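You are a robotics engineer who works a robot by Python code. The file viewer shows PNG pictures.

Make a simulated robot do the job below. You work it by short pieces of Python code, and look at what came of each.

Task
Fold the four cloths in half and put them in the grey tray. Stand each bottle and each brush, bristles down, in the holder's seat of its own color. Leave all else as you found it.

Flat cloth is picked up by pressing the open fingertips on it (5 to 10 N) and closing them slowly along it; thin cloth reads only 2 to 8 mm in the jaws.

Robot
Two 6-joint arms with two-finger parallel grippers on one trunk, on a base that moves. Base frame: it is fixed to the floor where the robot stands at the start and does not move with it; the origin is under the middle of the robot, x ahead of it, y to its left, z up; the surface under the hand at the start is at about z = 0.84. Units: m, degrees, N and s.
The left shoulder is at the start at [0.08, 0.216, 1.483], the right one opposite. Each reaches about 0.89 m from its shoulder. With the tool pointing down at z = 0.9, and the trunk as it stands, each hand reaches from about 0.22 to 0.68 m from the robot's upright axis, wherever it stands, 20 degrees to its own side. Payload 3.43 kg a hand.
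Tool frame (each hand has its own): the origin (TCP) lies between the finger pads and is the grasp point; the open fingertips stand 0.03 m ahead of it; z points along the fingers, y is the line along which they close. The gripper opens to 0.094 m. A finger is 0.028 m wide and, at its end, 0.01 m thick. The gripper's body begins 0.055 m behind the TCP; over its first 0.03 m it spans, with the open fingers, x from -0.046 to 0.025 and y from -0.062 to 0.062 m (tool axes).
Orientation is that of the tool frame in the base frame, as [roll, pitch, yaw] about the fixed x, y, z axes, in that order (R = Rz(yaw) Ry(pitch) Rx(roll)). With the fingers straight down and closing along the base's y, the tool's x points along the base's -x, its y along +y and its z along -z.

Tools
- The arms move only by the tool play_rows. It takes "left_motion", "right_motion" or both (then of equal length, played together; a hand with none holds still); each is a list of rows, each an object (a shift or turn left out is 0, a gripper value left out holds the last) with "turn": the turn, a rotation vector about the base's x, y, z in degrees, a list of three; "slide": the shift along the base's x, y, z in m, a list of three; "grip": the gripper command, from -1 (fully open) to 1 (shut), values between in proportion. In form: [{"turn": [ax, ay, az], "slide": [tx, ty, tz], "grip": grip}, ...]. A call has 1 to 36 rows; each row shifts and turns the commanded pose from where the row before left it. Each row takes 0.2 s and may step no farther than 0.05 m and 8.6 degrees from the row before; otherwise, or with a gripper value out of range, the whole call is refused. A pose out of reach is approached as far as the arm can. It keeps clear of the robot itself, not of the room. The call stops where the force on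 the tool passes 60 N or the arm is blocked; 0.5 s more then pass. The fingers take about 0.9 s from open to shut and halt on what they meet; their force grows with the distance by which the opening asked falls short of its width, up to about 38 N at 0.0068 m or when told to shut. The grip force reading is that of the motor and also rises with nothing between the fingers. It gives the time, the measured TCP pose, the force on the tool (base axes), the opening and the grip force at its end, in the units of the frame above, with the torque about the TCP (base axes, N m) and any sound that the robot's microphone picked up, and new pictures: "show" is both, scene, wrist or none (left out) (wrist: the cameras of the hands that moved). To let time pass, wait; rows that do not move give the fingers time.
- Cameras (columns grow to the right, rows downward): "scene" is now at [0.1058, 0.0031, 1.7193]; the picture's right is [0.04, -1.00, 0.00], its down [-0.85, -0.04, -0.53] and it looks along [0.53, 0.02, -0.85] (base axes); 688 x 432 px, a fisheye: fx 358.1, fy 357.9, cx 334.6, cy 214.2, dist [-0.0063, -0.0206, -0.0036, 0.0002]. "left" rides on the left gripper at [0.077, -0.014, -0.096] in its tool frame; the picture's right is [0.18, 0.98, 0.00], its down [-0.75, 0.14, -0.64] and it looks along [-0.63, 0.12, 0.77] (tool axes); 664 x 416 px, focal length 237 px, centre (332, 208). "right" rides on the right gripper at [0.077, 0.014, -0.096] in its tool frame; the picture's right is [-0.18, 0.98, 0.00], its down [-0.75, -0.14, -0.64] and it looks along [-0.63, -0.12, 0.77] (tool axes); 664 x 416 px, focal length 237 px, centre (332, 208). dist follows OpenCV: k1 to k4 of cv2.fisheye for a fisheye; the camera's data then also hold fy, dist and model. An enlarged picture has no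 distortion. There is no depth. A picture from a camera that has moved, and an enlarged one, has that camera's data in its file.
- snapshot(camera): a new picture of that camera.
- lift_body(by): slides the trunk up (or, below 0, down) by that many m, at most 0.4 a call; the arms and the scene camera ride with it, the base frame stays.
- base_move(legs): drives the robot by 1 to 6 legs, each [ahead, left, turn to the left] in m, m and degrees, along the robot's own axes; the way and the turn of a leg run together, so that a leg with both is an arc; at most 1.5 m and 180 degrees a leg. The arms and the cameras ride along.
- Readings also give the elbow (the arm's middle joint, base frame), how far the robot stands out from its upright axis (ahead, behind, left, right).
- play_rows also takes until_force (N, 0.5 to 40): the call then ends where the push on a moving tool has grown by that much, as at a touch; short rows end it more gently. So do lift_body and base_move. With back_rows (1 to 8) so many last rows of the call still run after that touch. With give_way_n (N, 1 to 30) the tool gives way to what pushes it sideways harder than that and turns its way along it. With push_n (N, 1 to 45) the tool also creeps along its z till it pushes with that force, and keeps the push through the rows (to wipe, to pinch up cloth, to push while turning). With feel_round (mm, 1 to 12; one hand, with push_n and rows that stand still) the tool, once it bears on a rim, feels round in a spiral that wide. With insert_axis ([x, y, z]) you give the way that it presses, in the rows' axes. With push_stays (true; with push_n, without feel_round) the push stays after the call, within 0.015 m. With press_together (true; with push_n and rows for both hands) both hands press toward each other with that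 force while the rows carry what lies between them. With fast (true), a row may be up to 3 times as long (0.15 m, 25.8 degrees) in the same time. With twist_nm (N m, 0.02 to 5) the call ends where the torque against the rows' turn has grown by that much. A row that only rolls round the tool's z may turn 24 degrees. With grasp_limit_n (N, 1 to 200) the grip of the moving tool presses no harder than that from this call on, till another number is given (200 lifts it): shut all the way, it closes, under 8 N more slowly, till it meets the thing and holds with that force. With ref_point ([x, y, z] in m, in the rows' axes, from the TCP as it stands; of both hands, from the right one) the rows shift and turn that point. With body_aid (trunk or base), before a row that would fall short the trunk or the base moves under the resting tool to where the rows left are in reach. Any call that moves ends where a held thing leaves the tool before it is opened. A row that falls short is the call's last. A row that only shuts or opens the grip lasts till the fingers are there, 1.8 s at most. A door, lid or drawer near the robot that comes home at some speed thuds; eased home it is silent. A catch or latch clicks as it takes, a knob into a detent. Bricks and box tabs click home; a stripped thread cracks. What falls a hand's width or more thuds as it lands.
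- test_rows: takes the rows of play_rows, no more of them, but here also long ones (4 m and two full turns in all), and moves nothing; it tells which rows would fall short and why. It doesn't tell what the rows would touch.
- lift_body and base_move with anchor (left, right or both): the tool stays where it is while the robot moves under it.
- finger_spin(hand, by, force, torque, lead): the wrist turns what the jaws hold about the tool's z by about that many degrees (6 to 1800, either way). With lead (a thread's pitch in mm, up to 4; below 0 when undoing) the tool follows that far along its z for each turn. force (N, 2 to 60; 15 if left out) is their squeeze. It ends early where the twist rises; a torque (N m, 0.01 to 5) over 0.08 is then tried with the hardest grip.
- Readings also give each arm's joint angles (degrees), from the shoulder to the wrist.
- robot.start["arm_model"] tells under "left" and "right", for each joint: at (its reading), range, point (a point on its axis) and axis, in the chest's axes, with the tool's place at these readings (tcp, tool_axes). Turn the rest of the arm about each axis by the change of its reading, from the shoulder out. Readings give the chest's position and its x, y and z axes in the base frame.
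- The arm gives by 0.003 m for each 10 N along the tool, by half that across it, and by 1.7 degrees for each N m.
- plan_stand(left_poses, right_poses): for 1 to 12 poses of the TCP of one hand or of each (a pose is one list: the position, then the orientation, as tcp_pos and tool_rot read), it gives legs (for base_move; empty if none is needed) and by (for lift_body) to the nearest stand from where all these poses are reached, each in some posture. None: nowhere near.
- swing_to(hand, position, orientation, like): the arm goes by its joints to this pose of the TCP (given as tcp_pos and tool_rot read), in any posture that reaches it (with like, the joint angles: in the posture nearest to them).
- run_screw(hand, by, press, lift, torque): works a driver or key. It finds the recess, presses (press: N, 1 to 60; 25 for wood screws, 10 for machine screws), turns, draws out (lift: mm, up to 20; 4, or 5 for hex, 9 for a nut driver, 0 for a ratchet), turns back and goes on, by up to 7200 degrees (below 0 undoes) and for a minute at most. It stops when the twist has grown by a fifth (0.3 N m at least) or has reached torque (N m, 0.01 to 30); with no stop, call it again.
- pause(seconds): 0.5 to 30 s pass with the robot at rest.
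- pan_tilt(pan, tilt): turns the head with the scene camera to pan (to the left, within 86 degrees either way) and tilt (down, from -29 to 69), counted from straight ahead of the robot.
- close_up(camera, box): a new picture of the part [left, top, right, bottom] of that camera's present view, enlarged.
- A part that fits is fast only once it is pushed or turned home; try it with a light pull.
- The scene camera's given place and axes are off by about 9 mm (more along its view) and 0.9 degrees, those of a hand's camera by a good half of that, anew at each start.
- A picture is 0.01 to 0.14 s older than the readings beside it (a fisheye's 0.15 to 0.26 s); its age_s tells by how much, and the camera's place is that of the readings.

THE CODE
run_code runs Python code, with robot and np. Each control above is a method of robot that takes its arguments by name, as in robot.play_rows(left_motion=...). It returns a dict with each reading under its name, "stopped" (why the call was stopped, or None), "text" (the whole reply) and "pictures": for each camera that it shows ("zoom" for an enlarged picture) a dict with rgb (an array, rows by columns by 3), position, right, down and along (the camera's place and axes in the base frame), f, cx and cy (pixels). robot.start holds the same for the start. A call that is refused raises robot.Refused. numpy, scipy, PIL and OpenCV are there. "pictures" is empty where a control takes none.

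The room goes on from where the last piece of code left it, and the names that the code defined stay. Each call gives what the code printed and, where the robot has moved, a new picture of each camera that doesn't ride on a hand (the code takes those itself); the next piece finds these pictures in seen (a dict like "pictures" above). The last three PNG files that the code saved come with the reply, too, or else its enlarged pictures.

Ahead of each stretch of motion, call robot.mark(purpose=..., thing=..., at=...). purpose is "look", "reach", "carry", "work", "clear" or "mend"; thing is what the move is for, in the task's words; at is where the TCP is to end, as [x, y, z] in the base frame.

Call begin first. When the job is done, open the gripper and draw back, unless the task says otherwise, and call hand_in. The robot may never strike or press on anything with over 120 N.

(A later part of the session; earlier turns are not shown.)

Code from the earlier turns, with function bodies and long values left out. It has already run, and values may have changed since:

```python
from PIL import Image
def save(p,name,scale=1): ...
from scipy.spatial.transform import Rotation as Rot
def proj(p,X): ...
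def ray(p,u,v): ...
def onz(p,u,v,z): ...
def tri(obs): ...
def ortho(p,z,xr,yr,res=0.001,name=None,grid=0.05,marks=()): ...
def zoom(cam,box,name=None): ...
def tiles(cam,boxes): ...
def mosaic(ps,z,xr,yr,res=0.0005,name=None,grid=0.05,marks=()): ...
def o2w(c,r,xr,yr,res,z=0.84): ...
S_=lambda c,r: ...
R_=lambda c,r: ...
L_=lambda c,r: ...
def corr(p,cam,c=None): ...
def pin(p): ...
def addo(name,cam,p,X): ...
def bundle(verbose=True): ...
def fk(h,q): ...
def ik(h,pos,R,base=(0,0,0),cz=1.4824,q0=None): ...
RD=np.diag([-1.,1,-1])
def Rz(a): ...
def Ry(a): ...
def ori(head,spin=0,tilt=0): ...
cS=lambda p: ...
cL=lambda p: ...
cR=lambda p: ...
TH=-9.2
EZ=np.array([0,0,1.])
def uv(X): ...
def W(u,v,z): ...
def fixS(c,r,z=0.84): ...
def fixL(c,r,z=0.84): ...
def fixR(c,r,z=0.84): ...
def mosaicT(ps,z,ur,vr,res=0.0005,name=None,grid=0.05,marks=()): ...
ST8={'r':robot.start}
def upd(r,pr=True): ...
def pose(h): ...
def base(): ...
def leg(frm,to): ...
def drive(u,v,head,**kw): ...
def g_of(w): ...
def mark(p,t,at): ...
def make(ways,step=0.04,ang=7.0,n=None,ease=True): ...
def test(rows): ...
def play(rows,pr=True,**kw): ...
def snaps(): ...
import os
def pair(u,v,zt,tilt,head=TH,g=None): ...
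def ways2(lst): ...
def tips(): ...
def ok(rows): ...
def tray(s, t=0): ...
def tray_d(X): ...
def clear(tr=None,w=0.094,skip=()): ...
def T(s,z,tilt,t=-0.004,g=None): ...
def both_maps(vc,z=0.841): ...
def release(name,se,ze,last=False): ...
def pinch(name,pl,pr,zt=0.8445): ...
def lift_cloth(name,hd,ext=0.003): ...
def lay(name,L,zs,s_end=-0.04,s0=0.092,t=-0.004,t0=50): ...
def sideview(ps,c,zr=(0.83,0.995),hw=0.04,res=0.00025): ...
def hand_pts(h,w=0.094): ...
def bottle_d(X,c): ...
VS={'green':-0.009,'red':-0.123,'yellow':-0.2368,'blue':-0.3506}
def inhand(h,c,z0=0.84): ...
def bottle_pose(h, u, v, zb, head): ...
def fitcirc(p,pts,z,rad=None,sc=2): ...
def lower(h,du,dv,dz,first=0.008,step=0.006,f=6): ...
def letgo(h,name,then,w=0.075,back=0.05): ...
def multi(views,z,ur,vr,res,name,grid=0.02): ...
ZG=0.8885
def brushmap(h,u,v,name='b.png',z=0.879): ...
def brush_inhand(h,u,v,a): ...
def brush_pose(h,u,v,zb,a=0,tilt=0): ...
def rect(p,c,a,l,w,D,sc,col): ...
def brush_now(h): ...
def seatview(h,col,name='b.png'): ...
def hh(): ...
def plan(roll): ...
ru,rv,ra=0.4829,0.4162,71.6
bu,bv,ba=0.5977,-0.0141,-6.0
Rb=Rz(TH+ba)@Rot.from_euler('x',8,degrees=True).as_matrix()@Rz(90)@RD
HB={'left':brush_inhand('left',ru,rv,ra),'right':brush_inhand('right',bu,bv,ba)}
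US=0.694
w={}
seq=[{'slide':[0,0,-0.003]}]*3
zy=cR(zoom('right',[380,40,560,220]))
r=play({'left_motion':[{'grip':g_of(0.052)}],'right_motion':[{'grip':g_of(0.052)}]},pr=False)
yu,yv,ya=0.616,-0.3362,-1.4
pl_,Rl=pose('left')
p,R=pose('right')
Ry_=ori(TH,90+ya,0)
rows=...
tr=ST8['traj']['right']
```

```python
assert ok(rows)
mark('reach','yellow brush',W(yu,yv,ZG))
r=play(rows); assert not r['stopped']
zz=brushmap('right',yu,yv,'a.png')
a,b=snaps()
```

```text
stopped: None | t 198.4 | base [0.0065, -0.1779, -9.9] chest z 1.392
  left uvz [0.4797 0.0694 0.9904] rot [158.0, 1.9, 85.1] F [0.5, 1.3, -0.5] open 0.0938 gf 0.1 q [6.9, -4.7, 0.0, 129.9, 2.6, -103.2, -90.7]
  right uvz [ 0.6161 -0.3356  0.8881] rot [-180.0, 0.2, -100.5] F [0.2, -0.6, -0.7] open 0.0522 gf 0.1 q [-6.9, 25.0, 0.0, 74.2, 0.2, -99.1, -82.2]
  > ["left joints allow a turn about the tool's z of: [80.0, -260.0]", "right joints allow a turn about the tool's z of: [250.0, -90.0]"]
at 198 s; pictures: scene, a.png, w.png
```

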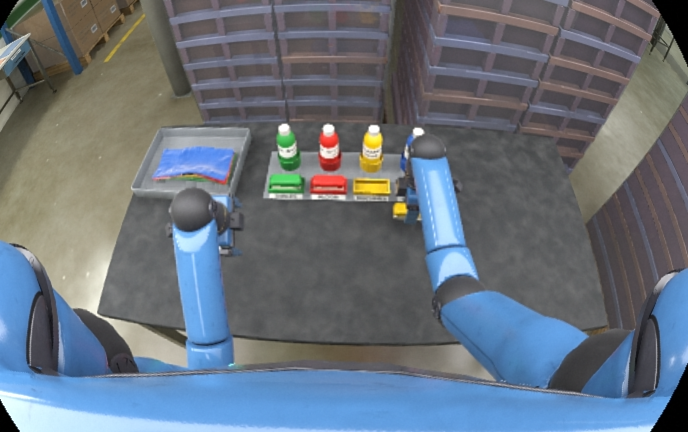

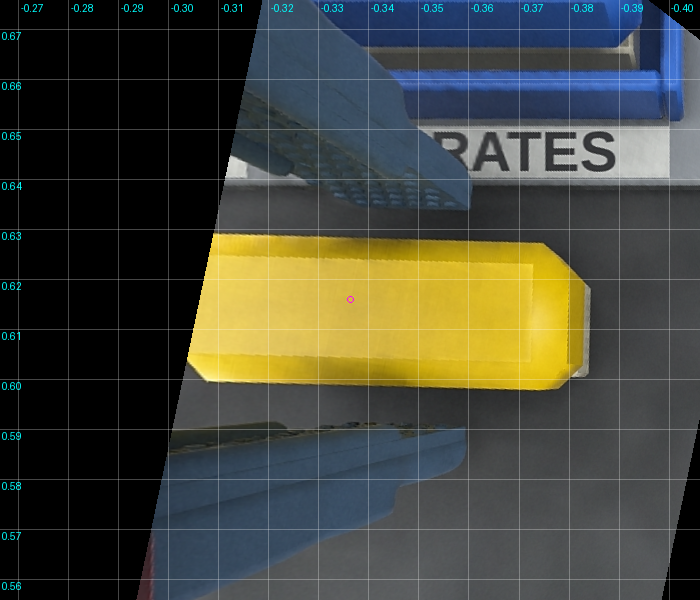

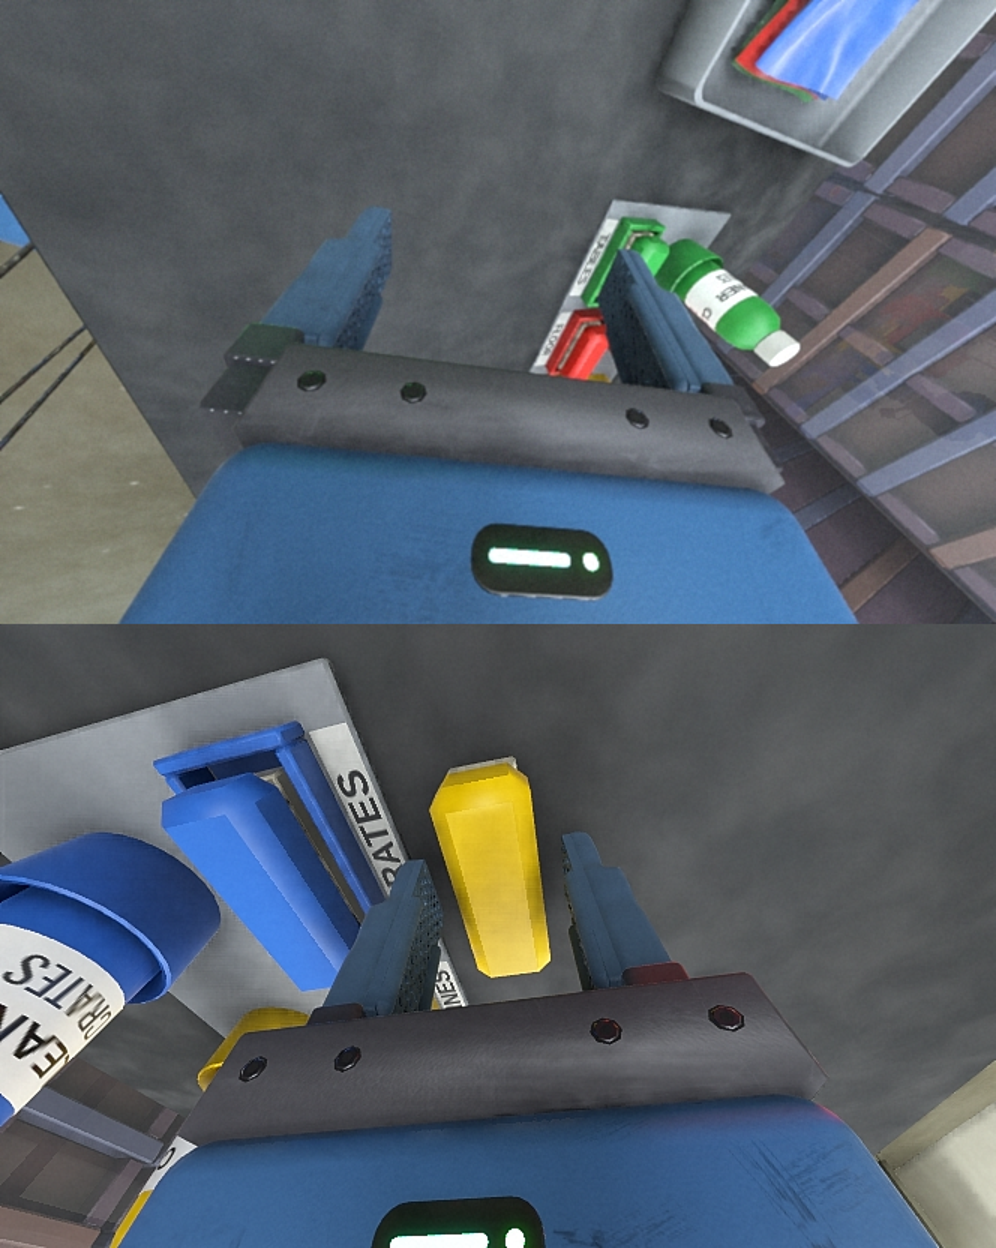

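```python
r=play({'right_motion':[{'grip':1.0}]},grasp_limit_n=20)
assert 0.028<r['right_opening']<0.034
k=uv(pose('right')[0]); HB['right']=brush_inhand('right',k[0],-0.337,-1.3)
vy=-0.238
rows=make({'right':[brush_pose('right',k[0],-0.337,0.872,-1.3),brush_pose('right',0.63,-0.295,0.895,-0.5),brush_pose('right',0.672,-0.245,0.892),brush_pose('right',US-0.002,vy,0.881),brush_pose('right',US,vy,0.872)]},step=0.032)
clear(w=0.032); assert ok(rows)
mark('carry','yellow brush',brush_pose('right',US,vy,0.8465)[0])
r=play(rows)
zr=seatview('right','yellow','a.png')
```

```text
stopped: None | t 199.9 | base [0.0064, -0.1778, -9.9] chest z 1.392
  left uvz [0.4795 0.0694 0.9907] rot [158.0, 1.9, 85.1] F [0.5, 1.4, -0.5] open 0.0938 gf 0.0 q [6.8, -4.7, 0.0, 129.9, 2.5, -103.2, -90.6]
  right uvz [ 0.6158 -0.3356  0.8891] rot [179.9, 0.2, -100.5] F [-0.6, 0.5, 0.7] open 0.0315 gf 12.3 q [-6.9, 25.1, 0.0, 74.1, 0.2, -99.3, -82.2]
  > ["right joints allow a turn about the tool's z of: [250.0, -90.0]"]
right {'yellow': (0.022, 8), 'table': (0.019, 0)}
stopped: None | t 202.0 | base [0.0065, -0.1779, -9.9] chest z 1.392
  left uvz [0.4796 0.0692 0.9906] rot [158.0, 1.8, 85.1] F [1.2, 1.1, -0.3] open 0.0938 gf 0.0 q [6.8, -4.7, 0.0, 129.9, 2.5, -103.3, -90.6]
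  right uvz [ 0.6942 -0.2367  0.9202] rot [-179.9, 0.1, -99.5] F [-0.5, -2.2, -2.2] open 0.0312 gf 18.0 q [-15.5, 45.5, 0.0, 44.1, 0.1, -89.5, -74.6]
  > ["right joints allow a turn about the tool's z of: [240.0, -90.0]"]
brush [ 0.6944 -0.2382  0.8711] -0.30034906709092724
at 202 s; pictures: scene, a.png
```

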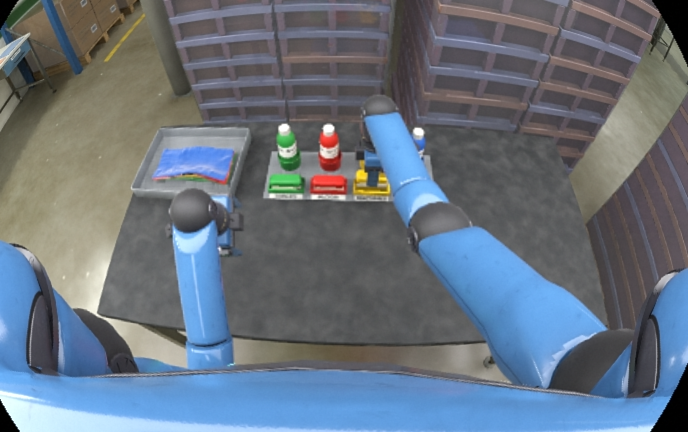

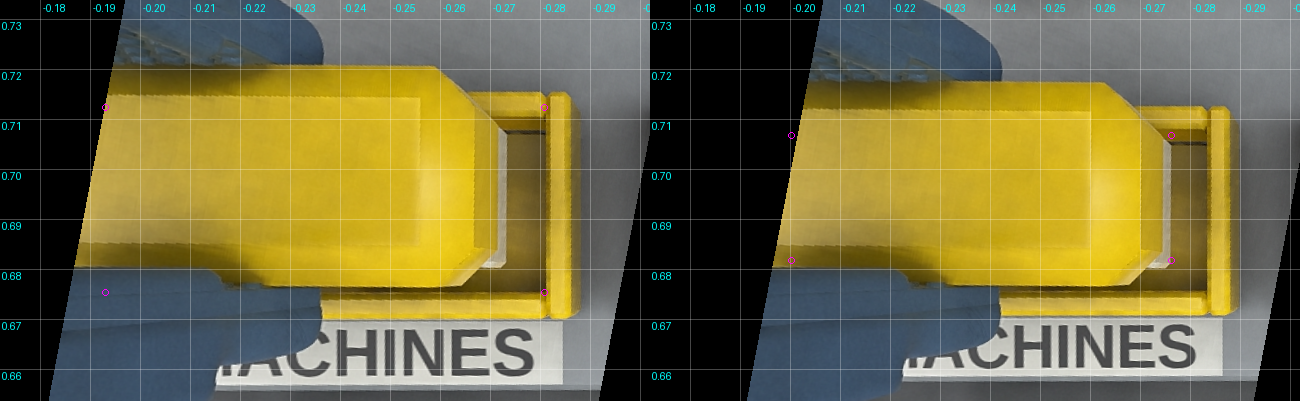

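```python
p,R=pose('right'); z0=brush_now('right')[0][2]
rows=make({'right':[(p+EZ*(0.8505-z0),R)]},step=0.012); assert ok(rows)
r=play(rows,pr=False); assert not r['stopped']
r=play({'right_motion':[{'slide':[0,0,-0.003]}]*3},until_force=5)
zb_=brush_now('right')[0][2]; print(zb_); assert zb_<0.8485
mark('clear','yellow brush',W(0.48,-0.42,0.99))
r=play({'right_motion':[{'grip':g_of(0.052)}]},pr=False)
p,R=pose('right')
rows=make({'right':[(p+W(-0.004,0,0.04),R,None),(W(0.64,-0.27,0.965),ori(TH,88,6),g_of(0.06)),(W(0.54,-0.365,0.985),ori(TH,85,17),-1),(W(0.48,-0.42,0.99),ori(TH,85,22),-1)]},step=0.04)
clear(w=0.052); assert ok(rows)
r=play(rows)
F1=zoom('scene',[255,112,355,212],'z1.png'); F2=zoom('scene',[345,112,445,212],'z2.png'); F3=zoom('scene',[125,105,260,215],'z3.png')
```

```text
stopped: stopped in row 3 (right hand): the force on the tool changed by as much as was asked; the commanded pose now lies on the row's line, as far along as the tool got | t 204.3 | base [0.0065, -0.1778, -9.9] chest z 1.392
  left uvz [0.4797 0.0694 0.9905] rot [158.0, 1.9, 85.1] F [0.3, 1.3, -0.3] open 0.0938 gf 0.0 q [6.8, -4.7, 0.0, 129.9, 2.5, -103.3, -90.6]
  right uvz [ 0.695  -0.236   0.8956] rot [-179.9, 0.1, -99.5] F [0.2, -1.4, 0.6] open 0.0312 gf 17.9 q [-15.5, 47.2, 0.0, 36.3, 0.1, -83.5, -74.6]
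  > ["right joints allow a turn about the tool's z of: [240.0, -90.0]", "stopped in row 3 (right hand): the force on the tool changed by as much as was asked; the commanded pose now lies on the row's line, as far along as the tool got"]
0.8465029890597059
right {'yellow': (0.012, 0), 'table': (0.026, 0)}
stopped: None | t 207.6 | base [0.0065, -0.1778, -9.9] chest z 1.392
  left uvz [0.4798 0.0694 0.9905] rot [158.0, 1.8, 85.1] F [-0.5, 2.0, -0.9] open 0.0938 gf 0.1 q [6.8, -4.7, 0.0, 129.9, 2.5, -103.3, -90.6]
  right uvz [ 0.4798 -0.4198  0.9904] rot [-158.5, 2.0, -103.7] F [-0.3, -3.0, -2.2] open 0.094 gf 0.0 q [4.9, -3.9, 0.0, 129.2, 2.2, -103.8, -89.6]
  > ["right joints allow a turn about the tool's z of: [260.0, -80.0]"]
at 208 s; pictures: scene, z1.png, z2.png, z3.png
```

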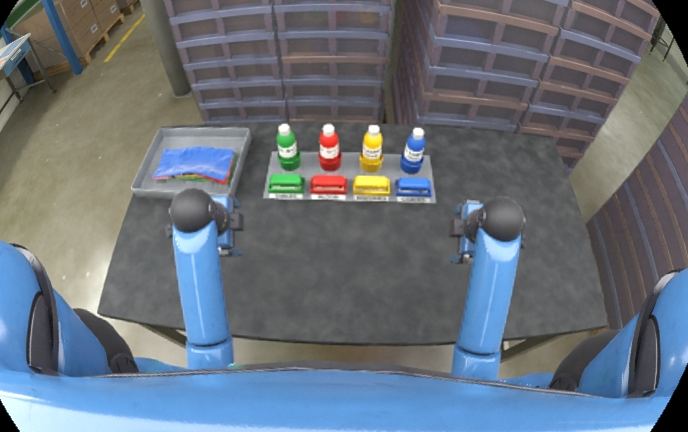

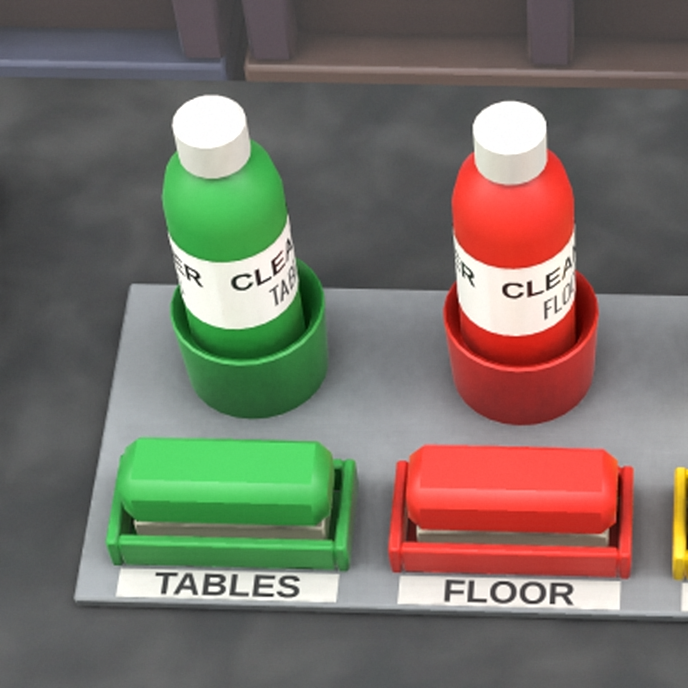

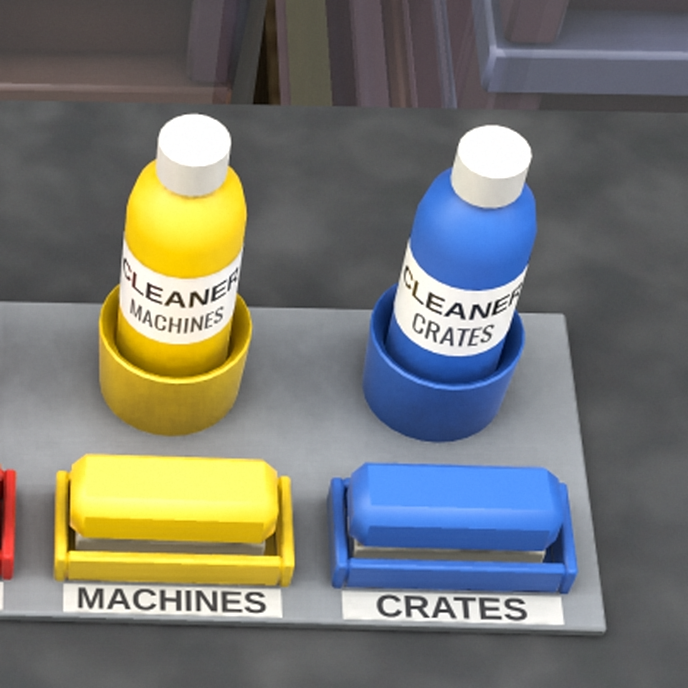

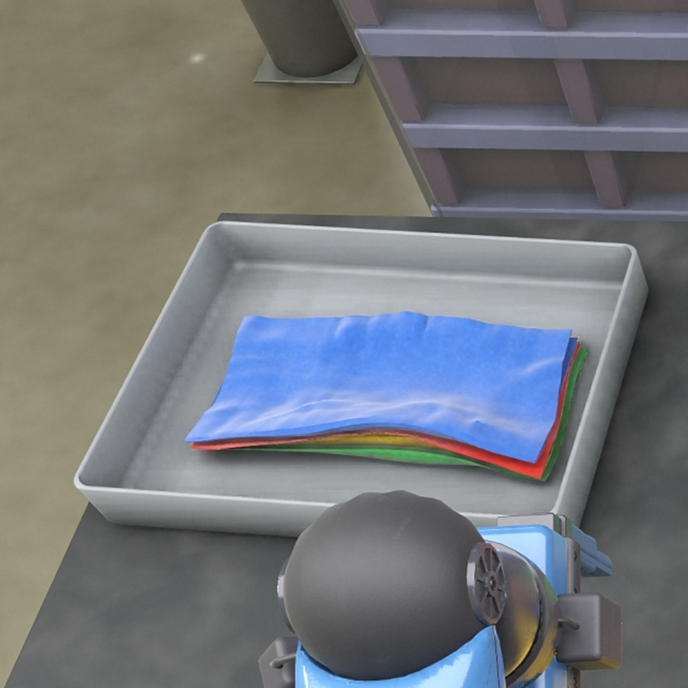

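Request:
hand_in()

```text
Handed in.
```

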